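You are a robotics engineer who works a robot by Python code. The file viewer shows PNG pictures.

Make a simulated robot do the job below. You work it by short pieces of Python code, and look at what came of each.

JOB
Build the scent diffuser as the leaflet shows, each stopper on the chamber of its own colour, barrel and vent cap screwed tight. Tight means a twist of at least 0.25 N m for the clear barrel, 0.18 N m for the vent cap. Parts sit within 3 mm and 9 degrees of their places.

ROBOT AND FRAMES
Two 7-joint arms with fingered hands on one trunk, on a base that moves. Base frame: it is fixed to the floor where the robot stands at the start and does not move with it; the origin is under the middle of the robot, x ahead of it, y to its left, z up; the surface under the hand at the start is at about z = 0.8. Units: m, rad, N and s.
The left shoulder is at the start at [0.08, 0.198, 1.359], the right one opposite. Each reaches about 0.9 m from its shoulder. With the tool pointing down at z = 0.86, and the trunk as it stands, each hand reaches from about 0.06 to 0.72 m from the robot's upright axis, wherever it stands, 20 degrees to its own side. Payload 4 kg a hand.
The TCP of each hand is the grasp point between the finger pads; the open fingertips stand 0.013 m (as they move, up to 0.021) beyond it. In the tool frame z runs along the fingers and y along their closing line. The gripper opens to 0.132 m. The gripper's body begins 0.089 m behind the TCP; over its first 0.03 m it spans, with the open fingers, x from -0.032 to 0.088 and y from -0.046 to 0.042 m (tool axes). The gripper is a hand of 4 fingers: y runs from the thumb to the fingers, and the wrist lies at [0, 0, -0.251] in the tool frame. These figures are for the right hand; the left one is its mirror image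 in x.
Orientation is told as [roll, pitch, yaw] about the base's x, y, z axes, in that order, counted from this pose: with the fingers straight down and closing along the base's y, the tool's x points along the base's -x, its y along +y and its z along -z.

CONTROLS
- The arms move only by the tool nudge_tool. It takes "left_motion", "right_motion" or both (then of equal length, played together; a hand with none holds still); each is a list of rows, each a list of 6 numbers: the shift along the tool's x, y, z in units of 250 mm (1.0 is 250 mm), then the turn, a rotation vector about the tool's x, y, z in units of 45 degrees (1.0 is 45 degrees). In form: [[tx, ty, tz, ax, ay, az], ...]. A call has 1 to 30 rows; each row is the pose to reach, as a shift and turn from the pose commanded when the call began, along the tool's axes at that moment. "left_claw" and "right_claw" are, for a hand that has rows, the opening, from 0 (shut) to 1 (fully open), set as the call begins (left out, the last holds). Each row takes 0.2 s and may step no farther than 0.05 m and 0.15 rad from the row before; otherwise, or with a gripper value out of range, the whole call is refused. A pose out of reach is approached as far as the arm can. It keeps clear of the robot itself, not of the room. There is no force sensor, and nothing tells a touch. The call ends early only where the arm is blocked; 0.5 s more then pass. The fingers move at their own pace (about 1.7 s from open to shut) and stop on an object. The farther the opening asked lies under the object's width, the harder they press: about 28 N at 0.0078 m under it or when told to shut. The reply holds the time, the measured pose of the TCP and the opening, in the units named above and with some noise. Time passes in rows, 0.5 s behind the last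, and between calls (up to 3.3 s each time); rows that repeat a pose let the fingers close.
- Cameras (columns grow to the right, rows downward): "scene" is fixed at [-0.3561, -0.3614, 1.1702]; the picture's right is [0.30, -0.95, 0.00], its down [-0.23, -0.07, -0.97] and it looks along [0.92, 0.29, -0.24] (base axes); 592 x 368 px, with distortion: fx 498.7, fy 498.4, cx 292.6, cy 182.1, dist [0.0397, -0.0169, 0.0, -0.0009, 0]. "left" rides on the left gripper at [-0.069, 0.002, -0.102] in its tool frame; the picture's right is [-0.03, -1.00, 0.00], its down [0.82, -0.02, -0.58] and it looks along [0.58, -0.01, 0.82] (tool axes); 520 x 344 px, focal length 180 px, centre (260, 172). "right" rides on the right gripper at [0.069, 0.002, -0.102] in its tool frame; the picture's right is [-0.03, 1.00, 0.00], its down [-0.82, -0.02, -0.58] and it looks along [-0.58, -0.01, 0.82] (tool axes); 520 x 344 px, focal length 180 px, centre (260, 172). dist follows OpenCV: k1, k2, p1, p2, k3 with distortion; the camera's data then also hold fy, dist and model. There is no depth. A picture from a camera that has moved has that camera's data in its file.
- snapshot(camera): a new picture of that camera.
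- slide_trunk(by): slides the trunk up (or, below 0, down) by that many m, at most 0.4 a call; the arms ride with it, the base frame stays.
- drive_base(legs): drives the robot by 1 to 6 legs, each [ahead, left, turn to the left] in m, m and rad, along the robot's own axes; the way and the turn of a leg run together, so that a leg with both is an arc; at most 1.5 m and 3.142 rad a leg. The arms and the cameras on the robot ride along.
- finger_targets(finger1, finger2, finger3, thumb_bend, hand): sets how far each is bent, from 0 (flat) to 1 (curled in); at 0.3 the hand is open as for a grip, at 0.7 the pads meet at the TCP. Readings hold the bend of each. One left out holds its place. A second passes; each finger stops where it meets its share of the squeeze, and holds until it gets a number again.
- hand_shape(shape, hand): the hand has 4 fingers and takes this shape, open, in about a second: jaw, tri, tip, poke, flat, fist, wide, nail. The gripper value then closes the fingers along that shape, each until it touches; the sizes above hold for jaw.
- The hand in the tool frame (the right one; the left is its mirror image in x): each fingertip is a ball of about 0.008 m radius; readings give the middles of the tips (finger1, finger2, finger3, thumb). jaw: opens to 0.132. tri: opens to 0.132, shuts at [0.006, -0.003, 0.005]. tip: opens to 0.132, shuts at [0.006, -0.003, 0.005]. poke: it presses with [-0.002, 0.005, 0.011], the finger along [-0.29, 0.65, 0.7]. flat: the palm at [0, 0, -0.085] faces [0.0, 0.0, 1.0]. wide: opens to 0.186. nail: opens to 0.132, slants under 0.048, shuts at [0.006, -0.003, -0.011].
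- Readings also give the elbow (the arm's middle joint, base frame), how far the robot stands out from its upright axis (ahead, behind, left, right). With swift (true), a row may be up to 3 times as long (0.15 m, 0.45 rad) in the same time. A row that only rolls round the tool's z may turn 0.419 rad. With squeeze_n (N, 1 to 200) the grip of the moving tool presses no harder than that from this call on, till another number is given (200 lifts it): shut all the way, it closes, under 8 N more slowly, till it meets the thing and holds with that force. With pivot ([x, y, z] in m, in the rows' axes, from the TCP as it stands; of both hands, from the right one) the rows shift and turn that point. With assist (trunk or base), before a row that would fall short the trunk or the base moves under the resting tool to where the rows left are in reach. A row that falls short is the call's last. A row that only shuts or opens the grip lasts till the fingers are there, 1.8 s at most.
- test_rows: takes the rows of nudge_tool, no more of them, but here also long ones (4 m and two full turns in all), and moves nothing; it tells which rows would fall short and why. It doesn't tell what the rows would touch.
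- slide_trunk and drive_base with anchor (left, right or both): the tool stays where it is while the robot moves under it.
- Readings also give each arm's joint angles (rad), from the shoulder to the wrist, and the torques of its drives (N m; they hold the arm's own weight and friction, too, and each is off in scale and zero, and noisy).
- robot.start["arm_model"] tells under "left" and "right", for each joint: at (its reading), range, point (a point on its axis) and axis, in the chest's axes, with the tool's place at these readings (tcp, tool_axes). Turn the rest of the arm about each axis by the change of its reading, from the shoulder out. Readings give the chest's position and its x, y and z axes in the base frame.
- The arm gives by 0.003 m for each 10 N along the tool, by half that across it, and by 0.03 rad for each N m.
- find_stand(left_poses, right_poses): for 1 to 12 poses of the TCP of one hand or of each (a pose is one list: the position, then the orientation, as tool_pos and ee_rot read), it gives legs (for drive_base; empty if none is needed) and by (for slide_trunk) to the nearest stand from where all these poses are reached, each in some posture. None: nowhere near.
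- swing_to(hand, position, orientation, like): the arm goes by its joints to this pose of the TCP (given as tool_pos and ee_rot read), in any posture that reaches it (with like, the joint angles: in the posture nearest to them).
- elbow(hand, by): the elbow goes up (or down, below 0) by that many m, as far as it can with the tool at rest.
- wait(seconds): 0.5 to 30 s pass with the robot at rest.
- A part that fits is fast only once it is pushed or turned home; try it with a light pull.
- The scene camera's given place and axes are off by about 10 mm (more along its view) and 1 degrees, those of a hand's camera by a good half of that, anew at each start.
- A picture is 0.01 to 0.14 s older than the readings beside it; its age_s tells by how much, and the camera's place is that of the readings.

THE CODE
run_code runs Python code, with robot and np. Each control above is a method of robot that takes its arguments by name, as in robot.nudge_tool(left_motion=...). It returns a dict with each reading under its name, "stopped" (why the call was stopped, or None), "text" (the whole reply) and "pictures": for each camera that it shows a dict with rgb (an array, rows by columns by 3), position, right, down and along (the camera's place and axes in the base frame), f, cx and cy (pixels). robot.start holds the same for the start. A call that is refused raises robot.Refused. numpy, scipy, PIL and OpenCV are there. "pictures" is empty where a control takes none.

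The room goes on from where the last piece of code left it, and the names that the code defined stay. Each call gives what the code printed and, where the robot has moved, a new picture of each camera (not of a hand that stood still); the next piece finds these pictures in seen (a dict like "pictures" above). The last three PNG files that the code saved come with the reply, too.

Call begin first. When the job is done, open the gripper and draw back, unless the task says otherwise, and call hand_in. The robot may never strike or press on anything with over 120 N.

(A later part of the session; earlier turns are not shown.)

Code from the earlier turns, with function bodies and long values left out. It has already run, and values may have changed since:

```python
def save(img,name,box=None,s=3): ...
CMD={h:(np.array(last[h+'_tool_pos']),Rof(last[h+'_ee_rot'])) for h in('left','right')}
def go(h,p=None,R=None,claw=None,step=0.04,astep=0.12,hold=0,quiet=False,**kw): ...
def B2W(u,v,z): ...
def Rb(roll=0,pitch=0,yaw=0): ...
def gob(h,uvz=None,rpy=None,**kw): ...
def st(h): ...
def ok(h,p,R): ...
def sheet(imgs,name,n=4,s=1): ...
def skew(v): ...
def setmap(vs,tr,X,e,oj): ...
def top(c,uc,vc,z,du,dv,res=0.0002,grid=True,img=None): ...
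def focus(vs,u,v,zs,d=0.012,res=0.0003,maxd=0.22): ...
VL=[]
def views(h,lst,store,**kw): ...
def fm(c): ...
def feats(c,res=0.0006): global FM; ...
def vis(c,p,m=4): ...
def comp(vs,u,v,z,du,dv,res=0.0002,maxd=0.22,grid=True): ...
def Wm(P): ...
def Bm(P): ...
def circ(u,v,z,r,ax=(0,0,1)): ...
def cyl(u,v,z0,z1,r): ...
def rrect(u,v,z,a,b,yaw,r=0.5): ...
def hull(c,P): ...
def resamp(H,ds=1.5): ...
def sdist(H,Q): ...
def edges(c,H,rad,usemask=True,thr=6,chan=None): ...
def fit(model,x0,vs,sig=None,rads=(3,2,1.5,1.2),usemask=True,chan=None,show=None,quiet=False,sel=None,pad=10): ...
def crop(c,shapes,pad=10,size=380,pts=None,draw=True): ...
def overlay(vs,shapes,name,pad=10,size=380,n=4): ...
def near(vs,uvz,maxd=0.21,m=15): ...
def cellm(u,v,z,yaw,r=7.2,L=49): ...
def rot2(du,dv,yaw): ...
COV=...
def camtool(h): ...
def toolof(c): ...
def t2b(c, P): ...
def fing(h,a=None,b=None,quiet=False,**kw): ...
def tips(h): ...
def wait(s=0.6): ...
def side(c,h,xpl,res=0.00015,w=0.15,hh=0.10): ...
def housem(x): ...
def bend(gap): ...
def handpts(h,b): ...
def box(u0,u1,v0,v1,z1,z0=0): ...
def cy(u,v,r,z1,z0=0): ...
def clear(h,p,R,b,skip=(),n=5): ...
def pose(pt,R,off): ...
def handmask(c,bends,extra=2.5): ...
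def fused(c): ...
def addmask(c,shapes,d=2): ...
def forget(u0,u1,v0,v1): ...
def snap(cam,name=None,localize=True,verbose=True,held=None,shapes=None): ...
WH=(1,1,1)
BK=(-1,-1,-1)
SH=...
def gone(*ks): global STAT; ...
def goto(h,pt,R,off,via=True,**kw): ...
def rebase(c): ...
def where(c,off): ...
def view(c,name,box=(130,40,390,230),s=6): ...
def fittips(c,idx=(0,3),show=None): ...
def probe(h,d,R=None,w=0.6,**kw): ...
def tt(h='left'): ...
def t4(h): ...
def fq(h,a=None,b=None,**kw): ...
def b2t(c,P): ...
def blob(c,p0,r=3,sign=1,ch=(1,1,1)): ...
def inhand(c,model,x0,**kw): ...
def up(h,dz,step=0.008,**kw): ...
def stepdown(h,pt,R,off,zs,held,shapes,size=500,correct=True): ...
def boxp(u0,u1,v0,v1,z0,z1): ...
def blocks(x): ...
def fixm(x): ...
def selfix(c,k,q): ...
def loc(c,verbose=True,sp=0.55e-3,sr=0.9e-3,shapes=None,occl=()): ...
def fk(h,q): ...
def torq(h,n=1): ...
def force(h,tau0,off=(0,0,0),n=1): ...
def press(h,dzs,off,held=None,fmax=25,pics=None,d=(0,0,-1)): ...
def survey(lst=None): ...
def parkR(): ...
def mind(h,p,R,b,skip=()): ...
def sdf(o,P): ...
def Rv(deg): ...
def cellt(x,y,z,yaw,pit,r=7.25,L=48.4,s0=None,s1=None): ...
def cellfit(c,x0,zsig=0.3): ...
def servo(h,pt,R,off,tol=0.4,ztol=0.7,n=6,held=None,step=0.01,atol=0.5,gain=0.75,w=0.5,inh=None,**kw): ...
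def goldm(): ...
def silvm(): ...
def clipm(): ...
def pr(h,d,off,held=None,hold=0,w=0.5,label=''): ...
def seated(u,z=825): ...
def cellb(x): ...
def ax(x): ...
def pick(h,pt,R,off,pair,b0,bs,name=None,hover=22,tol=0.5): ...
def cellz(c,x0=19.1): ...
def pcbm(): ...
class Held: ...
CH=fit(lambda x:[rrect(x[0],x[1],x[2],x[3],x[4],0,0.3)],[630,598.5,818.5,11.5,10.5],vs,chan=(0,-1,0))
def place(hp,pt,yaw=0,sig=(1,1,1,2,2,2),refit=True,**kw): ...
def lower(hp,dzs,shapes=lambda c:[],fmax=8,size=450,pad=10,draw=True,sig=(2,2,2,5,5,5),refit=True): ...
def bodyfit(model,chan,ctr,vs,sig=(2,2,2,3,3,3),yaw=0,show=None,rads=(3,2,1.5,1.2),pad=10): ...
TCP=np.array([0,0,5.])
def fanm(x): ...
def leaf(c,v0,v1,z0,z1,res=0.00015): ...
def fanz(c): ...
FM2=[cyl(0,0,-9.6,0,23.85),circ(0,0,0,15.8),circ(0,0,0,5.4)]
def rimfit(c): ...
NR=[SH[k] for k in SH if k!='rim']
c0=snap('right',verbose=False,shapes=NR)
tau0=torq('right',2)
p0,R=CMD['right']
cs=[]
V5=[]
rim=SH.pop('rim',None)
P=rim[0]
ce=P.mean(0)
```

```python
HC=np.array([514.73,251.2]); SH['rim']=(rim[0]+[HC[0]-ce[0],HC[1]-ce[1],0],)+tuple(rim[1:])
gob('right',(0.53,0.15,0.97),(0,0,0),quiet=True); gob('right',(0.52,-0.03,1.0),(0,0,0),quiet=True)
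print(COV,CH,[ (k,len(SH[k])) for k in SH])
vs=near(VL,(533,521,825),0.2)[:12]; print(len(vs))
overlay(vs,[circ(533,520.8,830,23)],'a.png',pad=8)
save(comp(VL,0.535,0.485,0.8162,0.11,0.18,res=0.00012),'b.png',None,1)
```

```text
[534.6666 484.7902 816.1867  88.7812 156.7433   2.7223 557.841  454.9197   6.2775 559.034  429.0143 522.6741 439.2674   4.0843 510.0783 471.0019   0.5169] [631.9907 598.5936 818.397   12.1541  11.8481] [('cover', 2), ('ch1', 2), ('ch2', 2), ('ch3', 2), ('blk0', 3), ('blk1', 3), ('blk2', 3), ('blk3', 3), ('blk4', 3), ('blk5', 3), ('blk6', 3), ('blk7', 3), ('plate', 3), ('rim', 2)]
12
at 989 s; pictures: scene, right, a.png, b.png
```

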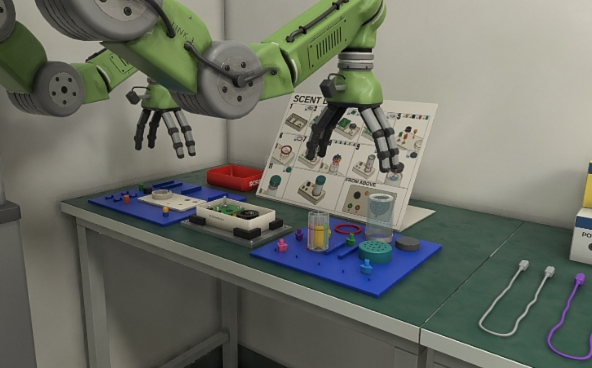

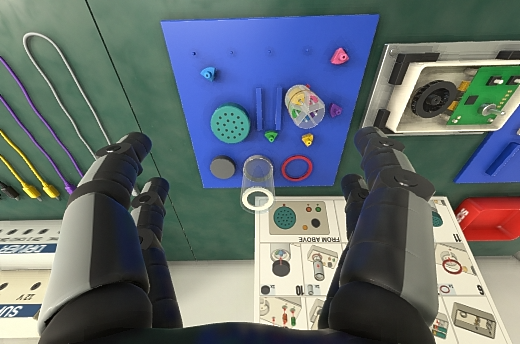

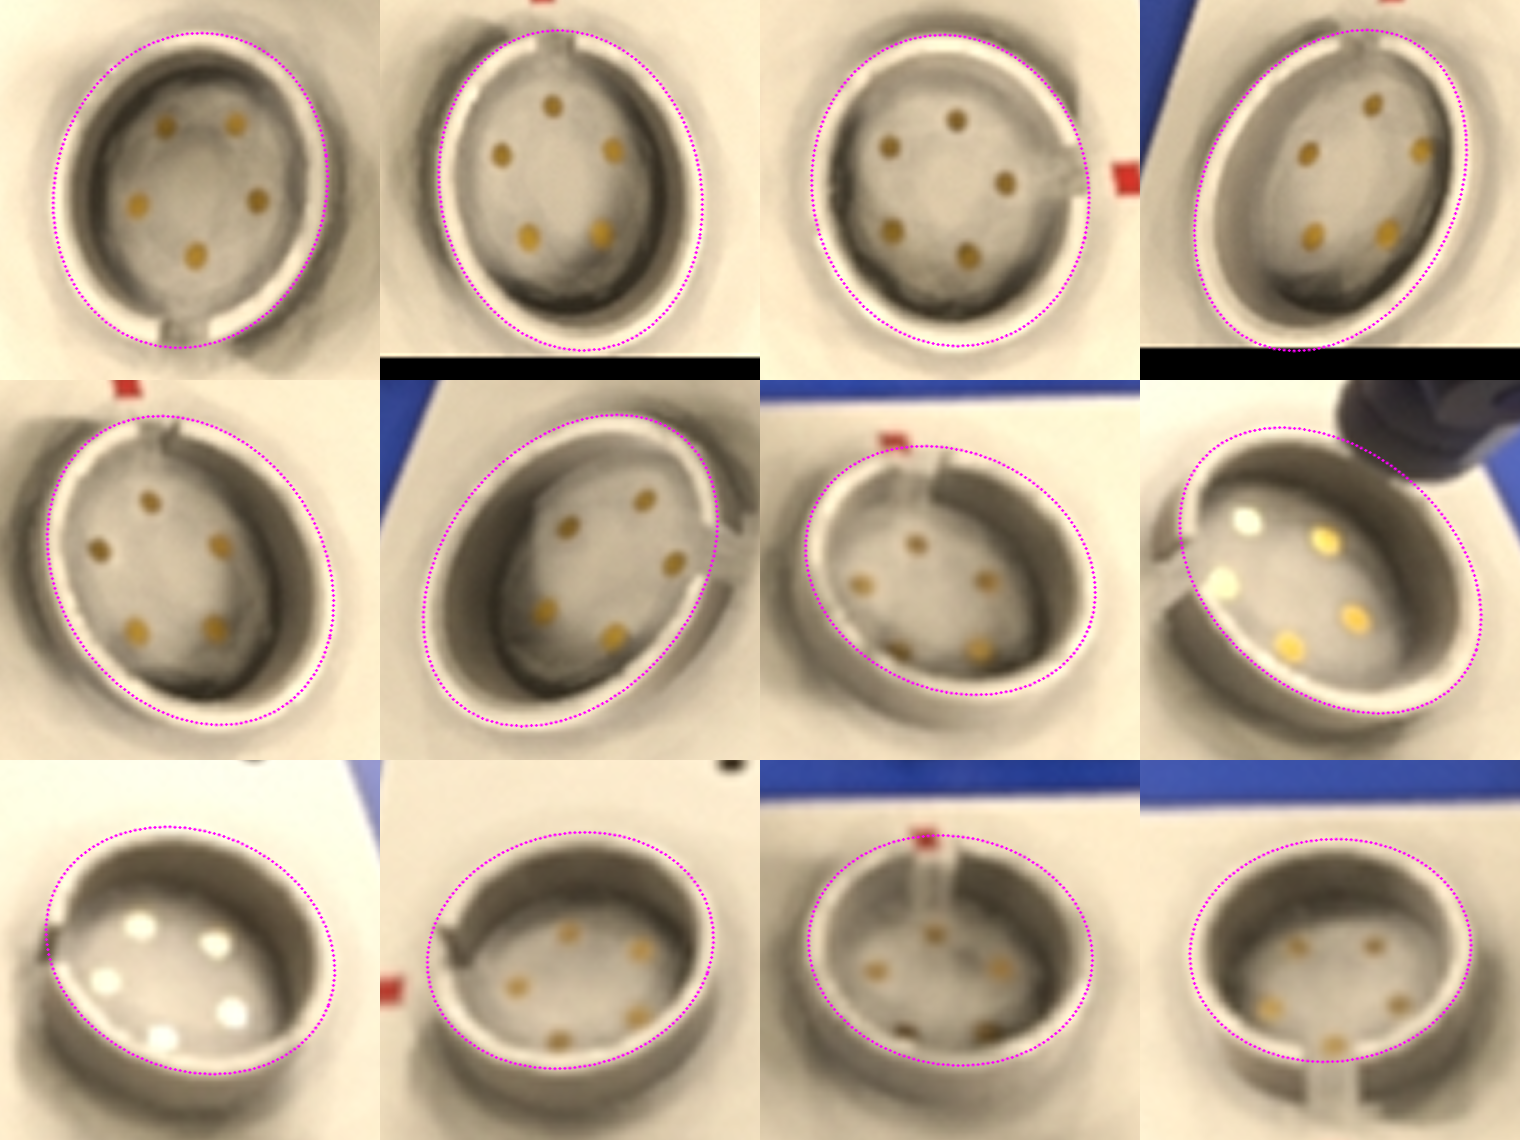

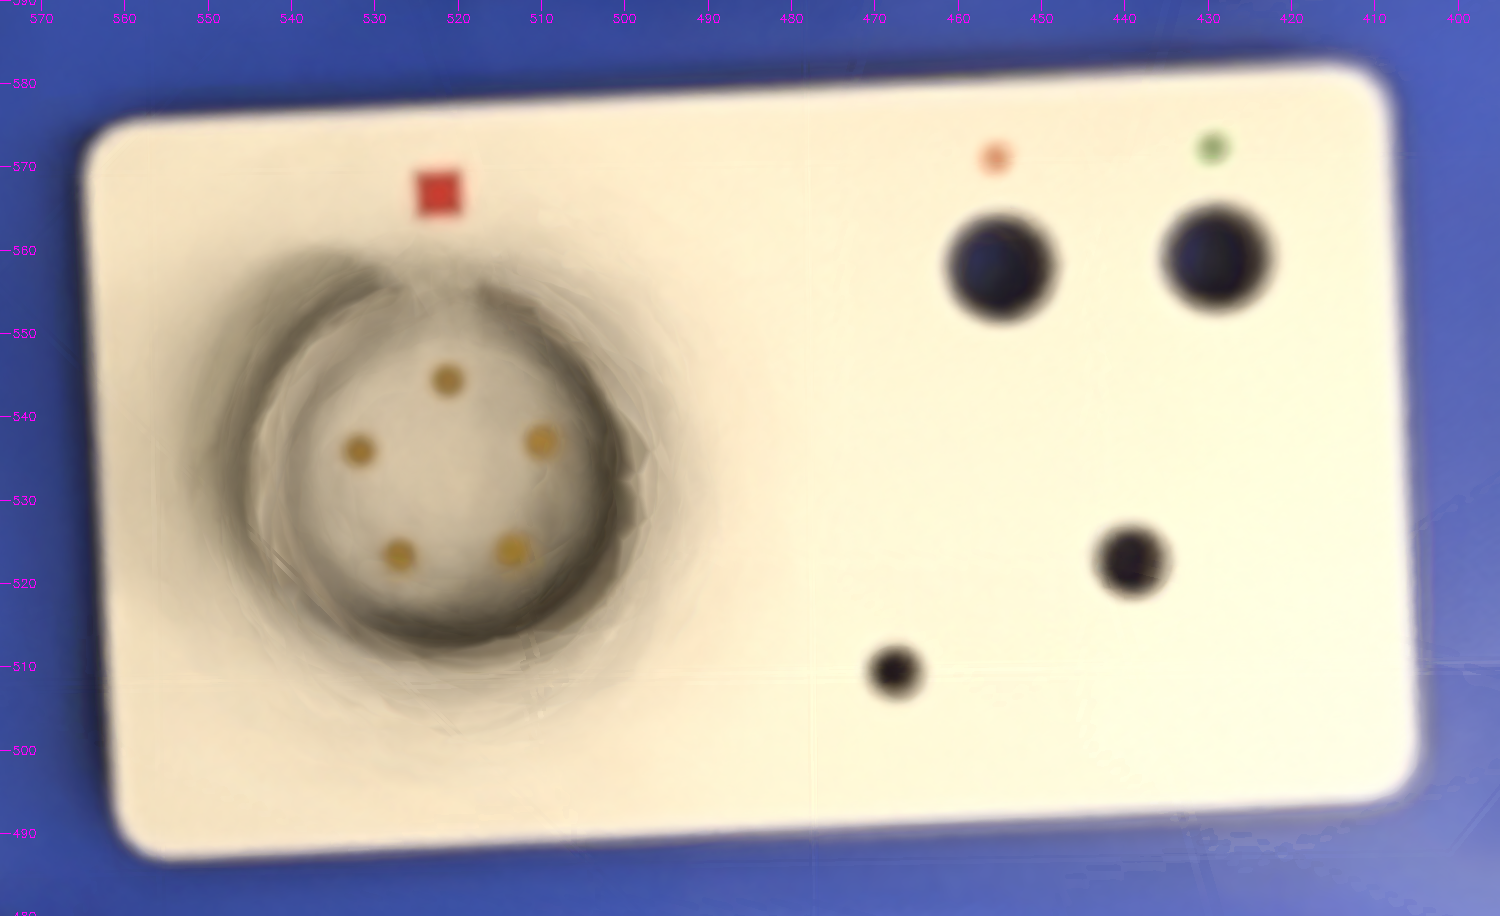

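```python
xc=fit(lambda x:[circ(x[0],x[1],x[2],x[3])],[533,520.8,830,20.2],vs,sig=[2,2,2,1],chan=BK)
xl=fit(lambda x:[circ(x[0],x[1],816.2,x[2])],[509.3,467.5,3],near(VL,(509,467,816),0.19)[:10],sig=[1,1,1],chan=BK)
def toC(u,v):
    a=np.radians(182.72); d=np.array([u-COV[0],v-COV[1]]); return np.array([[np.cos(a),np.sin(a)],[-np.sin(a),np.cos(a)]])@d
print([np.round(toC(*p),2) for p in [xc[:2],xl[:2],COV[6:8],COV[9:11],COV[11:13]]], SH['cover'][1],SH['ch1'][1])
CM=[rrect(0,0,0,88.8,156.7,0,6.5),circ(-22,31,0,6.3),circ(-22,57,0,6.3),circ(14,45,0,4.1),circ(26,16,0,3.0),circ(0,-36,xc[2]-816.2,xc[3])]
CCH=[WH,BK,BK,BK,BK,BK]
xb=bodyfit(CM,CCH,(COV[0],COV[1],816.2),vs[:6],yaw=182.72,show='a.png')
R=Rb(0,0,92.7); pt=(533,520.8,825.7)
gob('left',(0.533,0.5208,0.90),(0,0,92.7))
fing('left',0.55,0.55,quiet=True); wait(1); t4('left')
print(mind('left',*pose(pt,R,TCP),[0.55]*4,skip=('cover','collar')))
print(ok('left',*pose(pt,R,TCP)))
```

```text
fit [532.82 520.63 829.36  20.3 ] n 1225 med 0.2
fit [509.38 467.68   2.93] n 51 med 0.29
[array([  0.14, -35.89]), array([26.07, 15.9 ]), array([-21.73,  30.94]), array([-21.69,  56.87]), array([14.14, 44.9 ])] (1, 1, 1) (-1, -1, -1)
fit [534.59 484.77 816.07  -0.03   0.09 182.71] n 2868 med 0.22
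left uvz [0.5321 0.5196 0.8998] rpy [-0.2 -0.1 92.7] w 0.1377 err mm [-0.9 -1.2 -0.2] deg [ 0.1 -0.2  0. ] q [ 0.27 -0.28  0.91  1.2   2.3   2.31 -1.06]
    [0.43, 0.45, 0.46, 0.55] [[-17.7, 49.9, 10.1], [17.0, 47.4, 10.4], [17.6, -45.6, 9.9], [-19.0, -46.0, 9.4]] gaps near 79.9 far 77.0
(6.5, 'mat', 'f1nail')
True
at 994 s; pictures: scene, left, a.png
```

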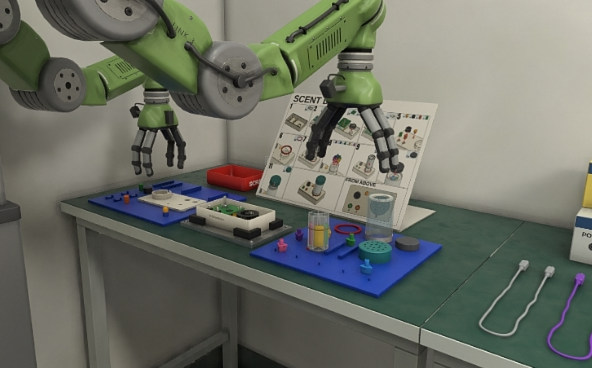

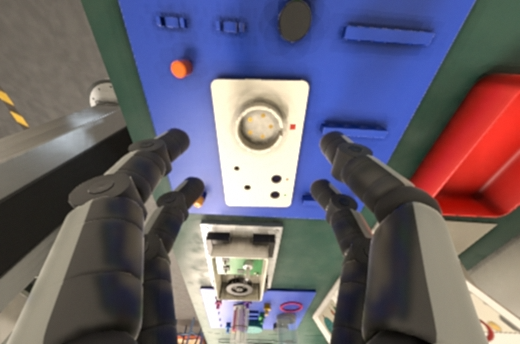

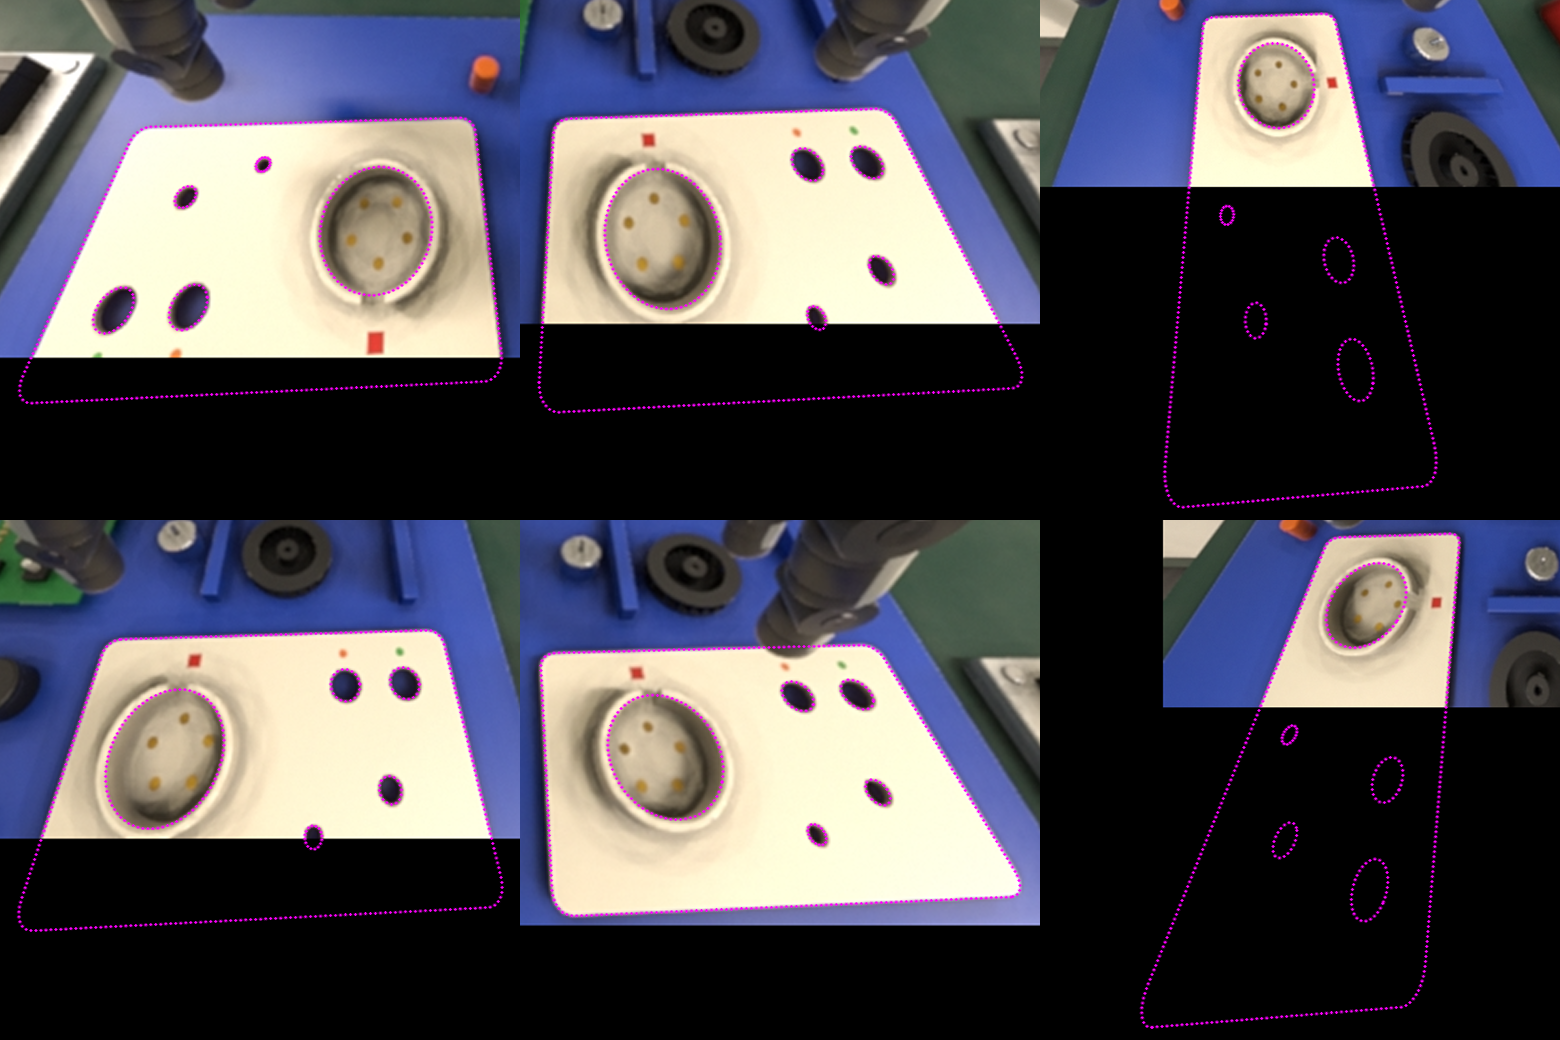

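```python
wait(1); t4('left')
fq('left',0.55,0.55); wait(0.8); t4('left'); fq('left',0.565,0.565)
pt=(532.9,520.7,825.7)
c=servo('left',(pt[0],pt[1],846),R,TCP,tol=0.8,ztol=1.5,n=3)
c=servo('left',pt,R,TCP,tol=0.5,ztol=0.6,n=5,step=0.005,gain=0.6); t4('left'); print(np.round(t2b(c,c['tips']),1))
view(c,'a.png',(130,40,390,260),5)
```

```text
[0.48, 0.49, 0.51, 0.55] [[-18.2, 44.0, 9.6], [17.6, 40.4, 8.6], [17.8, -38.5, 7.3], [-19.3, -32.8, 4.5]] gaps near 61.0 far 62.9
    [0.54, 0.54, 0.55, 0.55] [[-17.7, 35.4, 6.1], [17.7, 32.7, 5.2], [17.3, -32.7, 5.1], [-19.3, -32.8, 4.5]] gaps near 52.2 far 49.4
    [0.55, 0.55, 0.55, 0.55] [[-17.8, 33.0, 6.0], [18.8, 32.6, 4.7], [17.3, -32.7, 5.1], [-19.3, -32.8, 4.5]] gaps near 49.8 far 49.3
    [0.56, 0.56, 0.56, 0.56] [[-18.1, 31.3, 6.8], [18.9, 31.4, 6.2], [17.5, -31.4, 4.2], [-19.0, -30.5, 5.3]] gaps near 45.8 far 46.8
  servo err [0.27 0.1  0.79] [ 0.1  -0.17  0.19]
  servo err [-0.86 -0.55  0.29] [ 0.11 -0.19  0.21]
  servo err [-0.03 -0.5  -0.15] [ 0.11 -0.17  0.26]
  servo err [0.15 0.48 0.28] [ 0.13 -0.19  0.25]
    [0.56, 0.56, 0.56, 0.56] [[-18.1, 30.5, 5.4], [18.5, 31.4, 6.0], [17.5, -31.4, 4.2], [-19.0, -30.5, 5.3]] gaps near 45.0 far 46.8
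[[501.7 537.7 825.5]
 [502.6 501.1 824.8]
 [565.3 505.3 826.9]
 [562.5 541.7 825.8]]
at 1004 s; pictures: scene, left, a.png
```

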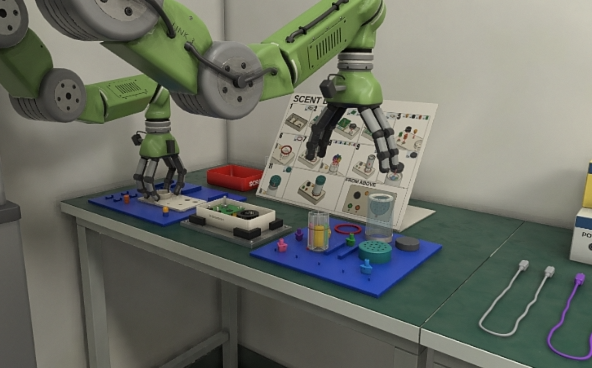

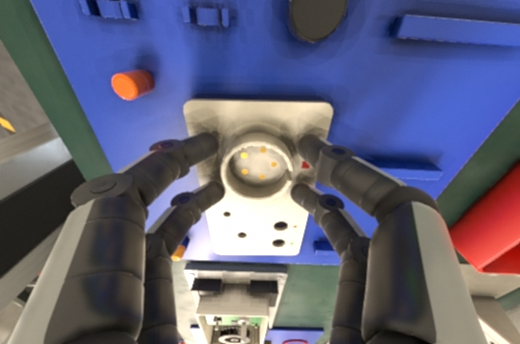

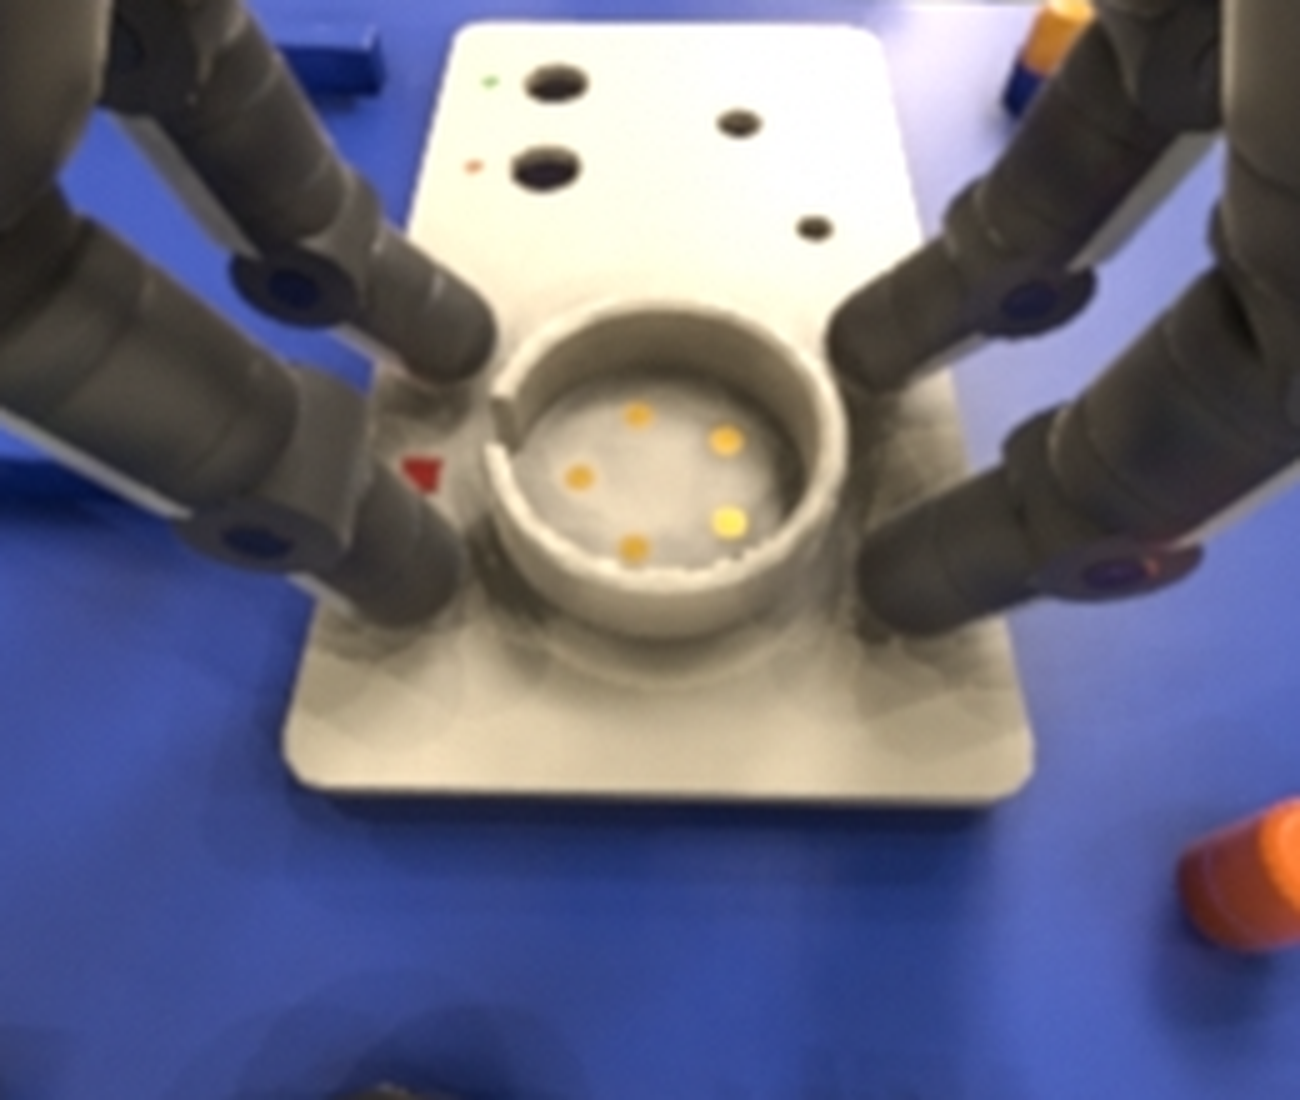

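```python
for b in (0.58,0.592,0.603,0.614,0.625): fq('left',b,b)
gone('cover','ch1','ch2','ch3','collar'); forget(480,590,400,570)
c=snap('left',held=[np.array([b2t(c,p) for p in rrect(COV[0],COV[1],816.2,92,160,2.72)])])
xb=bodyfit(CM,CCH,(COV[0],COV[1],816.2),[c],yaw=182.72)
hc=Held('left',CM,CCH,c,xb[:3],yaw=xb[5]); hc.update(c); hc.state(c)
up('left',10,0.003); wait(0.6); t4('left')
c=snap('left',held=hc.mask()); hc.update(c,sig=(2,2,2,4,4,4),show='a.png'); hc.state(c)
```

```text
[0.57, 0.58, 0.57, 0.57] [[-18.4, 29.3, 5.1], [18.1, 28.0, 5.1], [18.0, -29.2, 5.1], [-19.4, -29.7, 4.8]] gaps near 43.0 far 41.2
    [0.59, 0.6, 0.59, 0.59] [[-17.4, 25.7, 5.1], [18.2, 25.7, 4.8], [18.1, -26.0, 4.4], [-19.4, -26.4, 5.4]] gaps near 36.1 far 35.7
    [0.6, 0.6, 0.6, 0.6] [[-17.3, 25.1, 5.3], [18.2, 25.7, 4.8], [18.3, -24.7, 5.2], [-19.1, -25.2, 4.7]] gaps near 34.3 far 34.4
    [0.61, 0.61, 0.61, 0.6] [[-18.1, 22.7, 4.7], [18.5, 23.5, 5.4], [18.0, -23.5, 4.8], [-18.2, -23.8, 5.4]] gaps near 30.5 far 31.0
    [0.61, 0.61, 0.6, 0.6] [[-18.9, 22.8, 5.9], [17.6, 22.9, 5.7], [17.6, -23.7, 6.3], [-18.0, -22.2, 5.0]] gaps near 29.0 far 30.6
loc left pts 0 / 0 edges 0 / 0 shift [0. 0. 0.] [0. 0. 0.]
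fit [535.83 484.86 815.82   0.18  -0.28 182.54] n 399 med 0.16
fit [-0.   -0.    0.    0.18 -0.28  0.  ] n 399 med 0.16
part at [535.83 484.86 815.82] rot [   0.18   -0.28 -177.46]
    [0.61, 0.6, 0.61, 0.61] [[-18.0, 22.0, 4.8], [17.6, 22.9, 5.7], [18.1, -23.0, 5.8], [-17.3, -22.0, 5.7]] gaps near 28.0 far 29.9
loc left pts 0 / 0 edges 0 / 0 shift [0. 0. 0.] [0. 0. 0.]
fit [ 1.19 -0.38 -0.87 -1.29  0.34 -0.75] n 364 med 0.26
part at [534.15 484.63 825.43] rot [  -1.09    0.12 -178.26]
at 1011 s; pictures: scene, left, a.png
```

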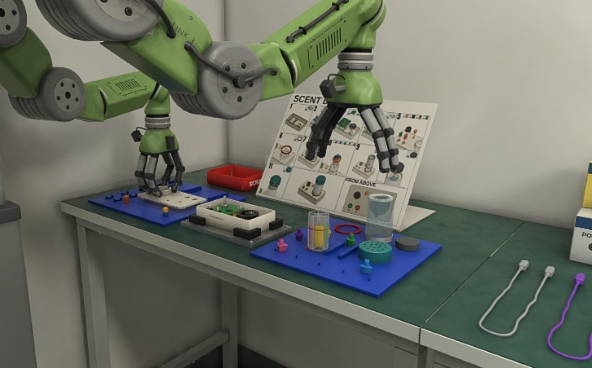

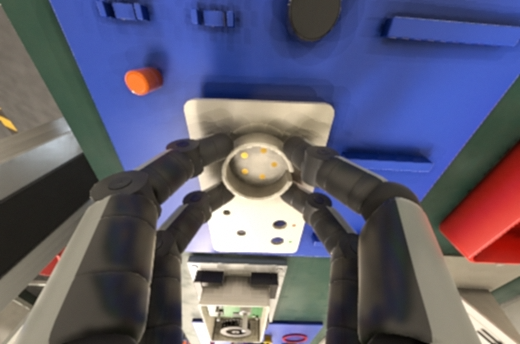

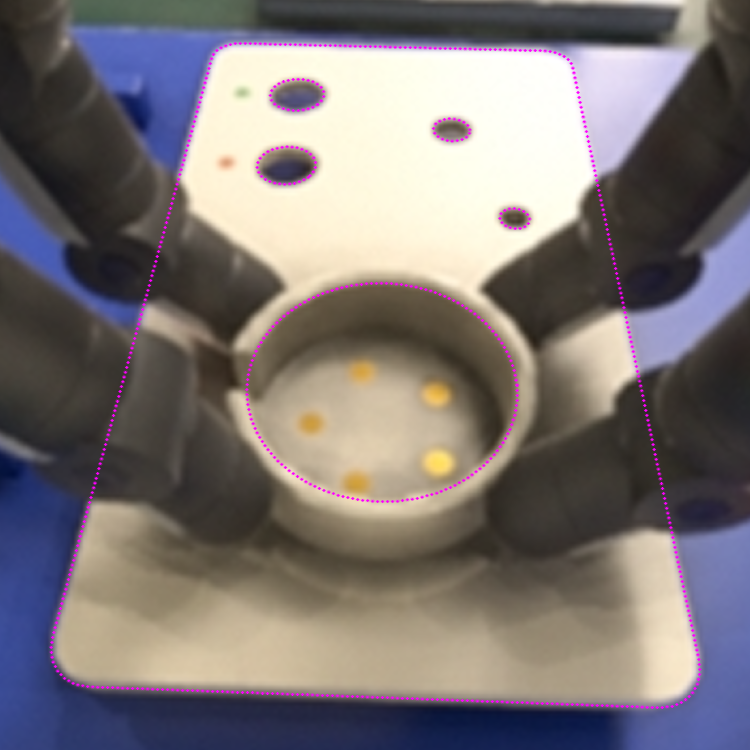

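```python
up('left',70,0.012)
p=B2W(0.533,0.47,0.905)
for yaw in (135,180,225,270):
    assert ok('left',p,Rb(0,0,yaw)); go('left',p,Rb(0,0,yaw),step=0.02,astep=0.1,quiet=True)
st('left'); wait(0.5)
c=snap('left',held=hc.mask()); hc.update(c,sig=(2,2,2,3,3,3)); hc.state(c)
Rt=hc.toolR(0); tgt=(HC[0],HC[1],890)
assert ok('left',*pose(tgt,Rt,hc.o))
goto('left',tgt,Rt,hc.o,step=0.02); st('left'); wait(0.5)
c=snap('left',held=hc.mask()); hc.update(c,sig=(1,1,1,2,2,2),show='a.png'); hc.state(c); t4('left')
```

```text
left uvz [0.5332 0.4698 0.9048] rpy [  0.1   0.1 -90.1] w 0.0297 err mm [ 0.2 -0.2 -0.2] deg [ 0.1 -0.1 -0.1] q [ 0.14 -0.06  0.4   1.62  2.09  2.58  1.96]
loc left pts 0 / 0 edges 0 / 0 shift [0. 0. 0.] [0. 0. 0.]
fit [ 0.02 -0.31 -0.07 -0.35  0.01  0.15] n 380 med 0.23
part at [533.07 505.48 888.71] rot [-1.2  -0.15 -1.2 ]
left uvz [0.5131 0.2138 0.9055] rpy [  0.2   1.3 -89.2] w 0.0293 err mm [-1.7 -1.3  0.6] deg [-0.1 -0.2 -0.2] q [-0.52  0.12  0.26  1.58  2.07  2.58  2.63]
loc left pts 15 / 20 edges 285 / 350 shift [-0.3  0.5  0.1] [-0.6 -0.5 -0.1]
fit [ 0.09  0.06 -0.04 -0.09 -0.03 -0.05] n 384 med 0.23
part at [513.67 251.16 890.46] rot [-0.11 -0.25 -0.29]
    [0.61, 0.6, 0.61, 0.61] [[-18.0, 22.0, 4.8], [17.6, 22.9, 5.7], [18.1, -23.0, 5.8], [-17.3, -22.0, 5.7]] gaps near 28.0 far 29.9
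at 1026 s; pictures: scene, left, a.png
```

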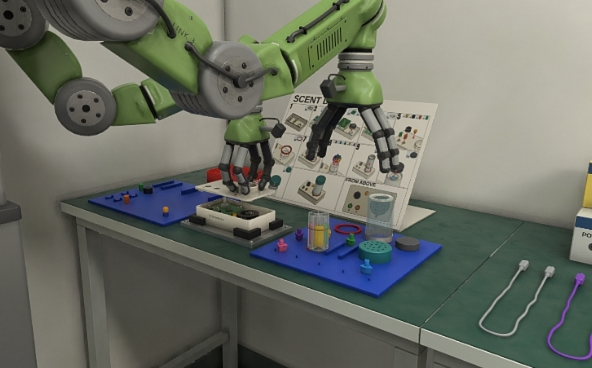

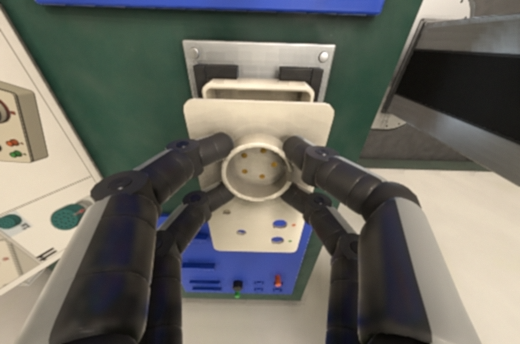

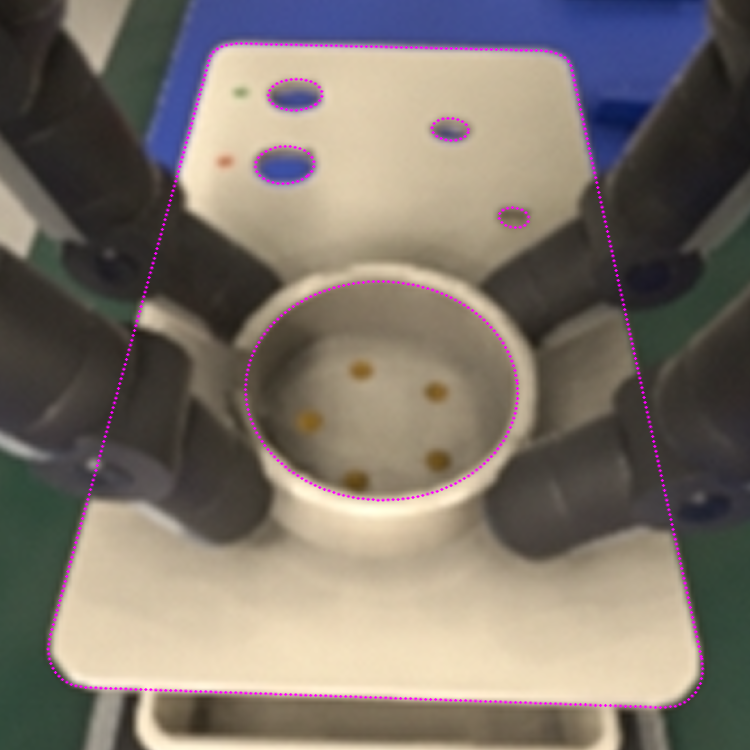

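```python
c=place(hc,(HC[0],HC[1],868),0,tol=0.35,atol=0.25,n=7)
c=lower(hc,[2,4,6,8,10,12],fmax=5,size=600,pad=25)
```

```text
servo err [-0.75  0.04  0.64] [-0.09 -0.27 -0.27]
  servo err [-0.8   0.26 -0.18] [-0.1  -0.22  0.24]
  servo err [ 0.07 -0.28 -0.09] [-0.09 -0.26  0.23]
  servo err [ 0.04 -0.15  0.43] [ 0.1   0.09 -0.05]
fit [ 0.   -0.09 -0.01 -0.02 -0.07  0.  ] n 379 med 0.2
part at [514.78 250.96 868.41] rot [ 0.08  0.02 -0.05]
dz 2 defl [-0.2 -0.3 -0.2] F [ 0. -0. -0.] fit [ 0.01  0.12 -0.03 -0.04  0.01 -0.04] n 391 med 0.23
part at [514.58 250.85 866.08] rot [ 0.04  0.02 -0.09]
dz 4 defl [-0.3 -0.6  0.2] F [ 0. -0. -1.] fit [ 0.01  0.09 -0.   -0.04  0.05  0.02] n 389 med 0.22
part at [514.47 250.65 864.45] rot [ 0.01  0.08 -0.04]
dz 6 defl [-0.7 -0.7 -0.8] F [ 0. -0.  0.] fit [ 0.05  0.05  0.05 -0.01  0.07 -0.  ] n 385 med 0.21
part at [514.14 250.56 861.51] rot [-0.03  0.1  -0.08]
dz 8 defl [ 0.2 -0.3 -0.3] F [ 0. -0. -0.] fit [ 0.    0.03 -0.04  0.03  0.03  0.  ] n 389 med 0.21
part at [515.02 251.03 859.98] rot [ 0.03  0.18 -0.08]
dz 10 defl [-0.6  0.2  0. ] F [ 0. -0. -0.] fit [ 0.11 -0.19  0.31 -0.18 -0.11  0.08] n 372 med 0.21
part at [514.37 251.31 858.61] rot [-0.16  0.07  0.03]
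dz 12 defl [-0.8  0.  -0.7] F [ 0. -0.  0.] fit [-0.16  0.34 -0.4   0.19  0.14 -0.14] n 373 med 0.19
part at [514.   251.48 855.41] rot [-0.01  0.17 -0.14]
at 1038 s; pictures: scene, left, a.png
```

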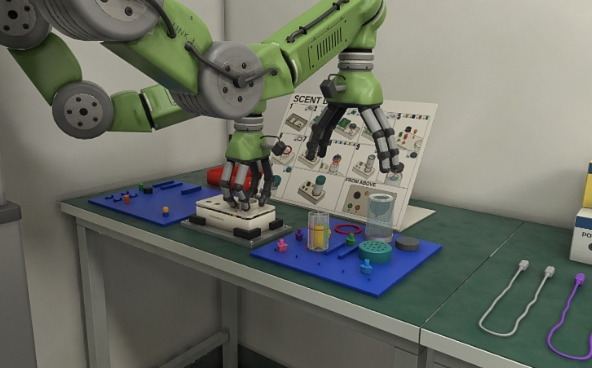

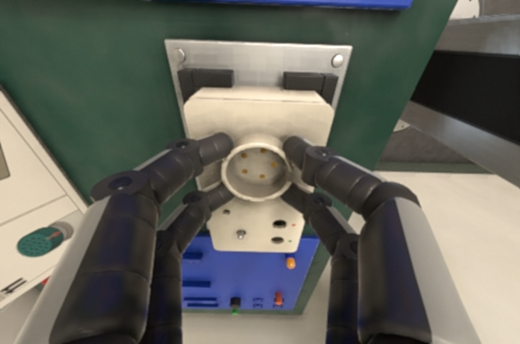

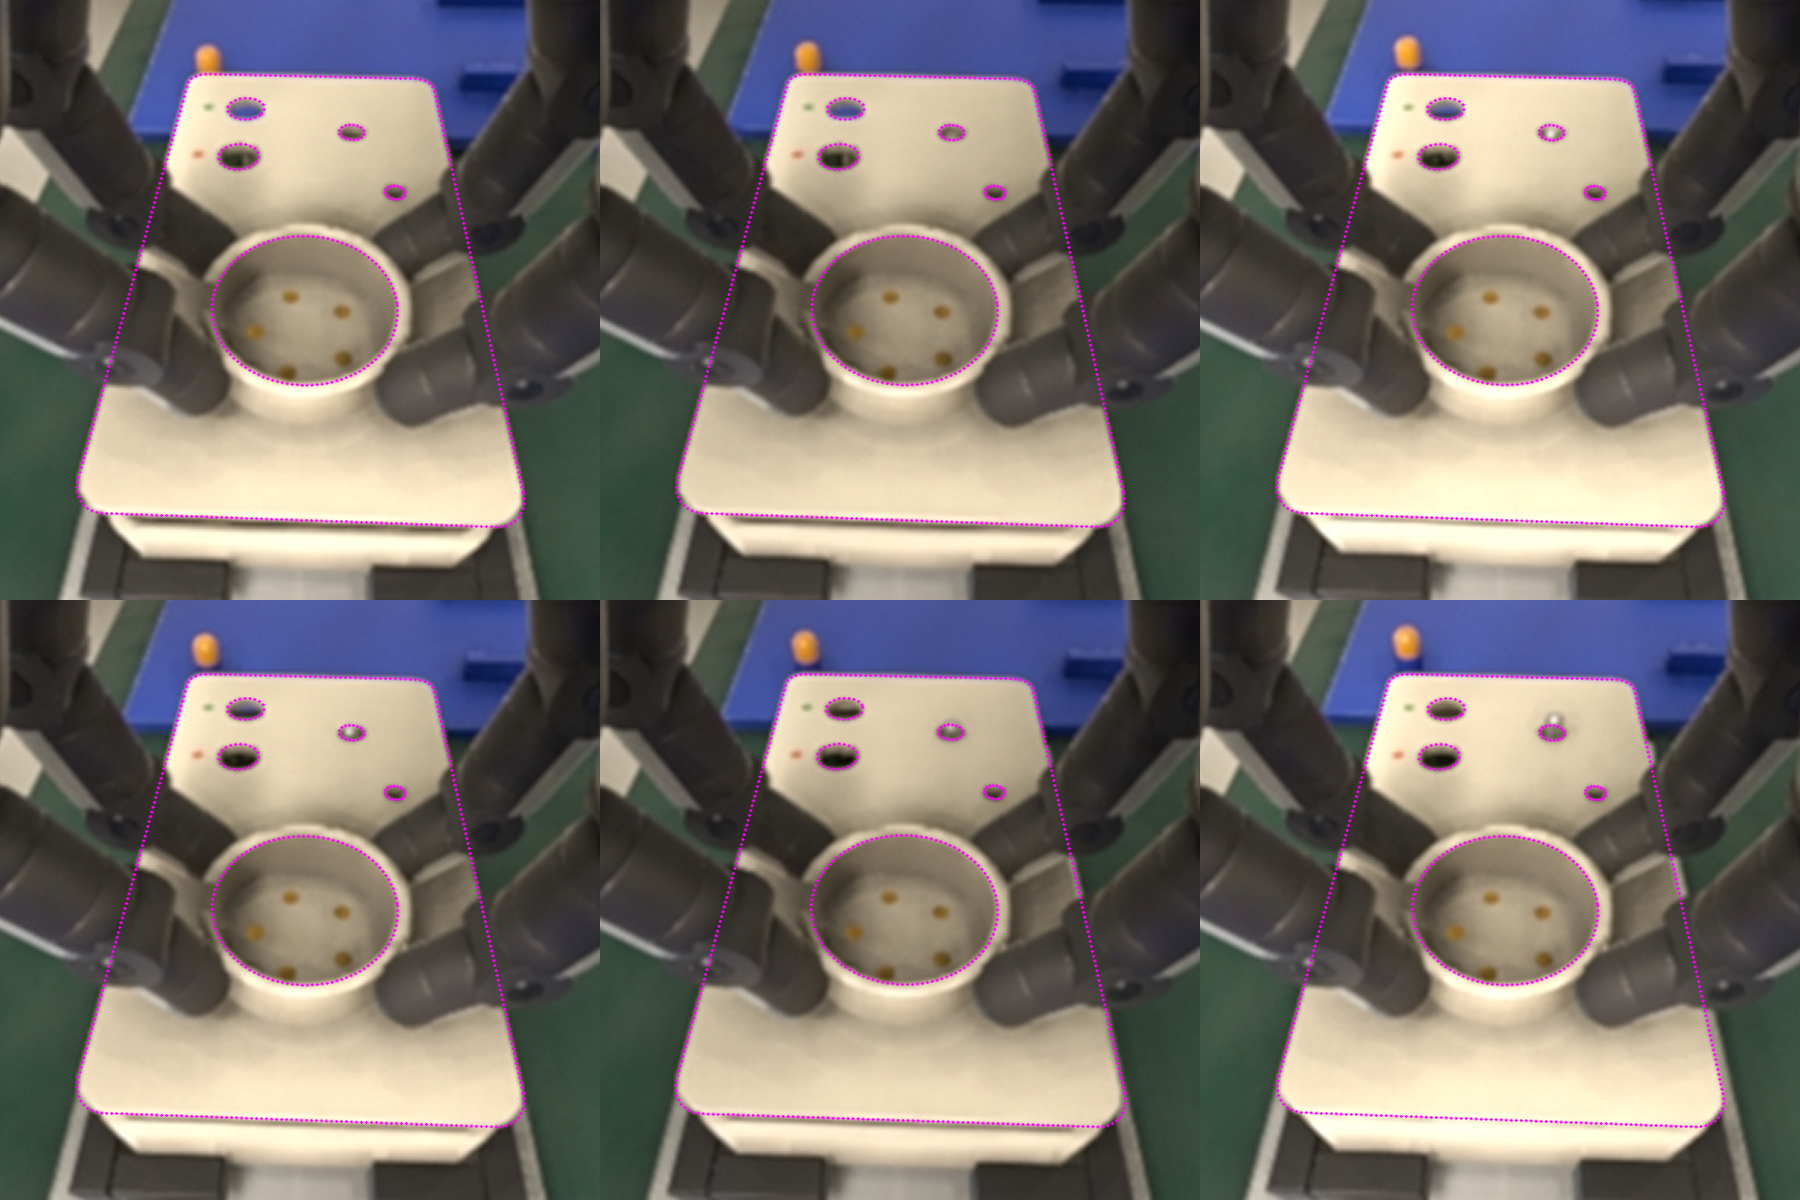

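```python
RIM=SH.pop('rim'); forget(465,565,168,335)
c=place(hc,(HC[0],HC[1],854.5),0,tol=0.35,atol=0.3,n=5,refit=False)
c=lower(hc,[1.5,3,4.5,6,7.5,9],fmax=7,size=600,pad=25)
```

```text
servo err [-0.6  -0.93 -0.87] [-0.04  0.19 -0.14]
  servo err [0.48 0.17 0.32] [ 0.04  0.23 -0.13]
  servo err [-0.06 -0.16  0.45] [ 0.04  0.21 -0.12]
part at [514.67 251.04 854.95] rot [ 0.04  0.21 -0.12]
dz 1.5 defl [-1.1  0.3 -0.1] F [ 0. -0. -1.] fit [-0.01  0.32 -0.2   0.03  0.18 -0.09] n 296 med 0.21
part at [513.61 251.79 852.99] rot [ 0.07  0.39 -0.2 ]
dz 3 defl [-0.3 -0.2 -0.4] F [ 0. -0.  0.] fit [ 0.09  0.23 -0.28  0.09 -0.09  0.07] n 272 med 0.22
part at [514.51 251.49 850.82] rot [ 0.14  0.27 -0.11]
dz 4.5 defl [0.1 0.  0.3] F [-0.  0.  0.] fit [ 0.01  0.04 -0.05  0.03 -0.05  0.01] n 290 med 0.21
part at [514.93 251.73 850.02] rot [ 0.2   0.22 -0.1 ]
dz 6 defl [0.4 0.1 1. ] F [-0.  1.  3.] fit [-0.57 -0.26  0.29  0.27 -0.24  0.47] n 285 med 0.22
part at [514.68 251.55 849.5 ] rot [ 0.41 -0.01  0.29]
dz 7.5 defl [ 1.  -0.1  2.1] F [-0.  1.  7.] fit [-0.31  0.39  0.51 -0.08  0.27 -0.27] n 281 med 0.2
part at [514.89 251.71 849.65] rot [0.36 0.05 0.22]
at 1047 s; pictures: scene, left, a.png
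```

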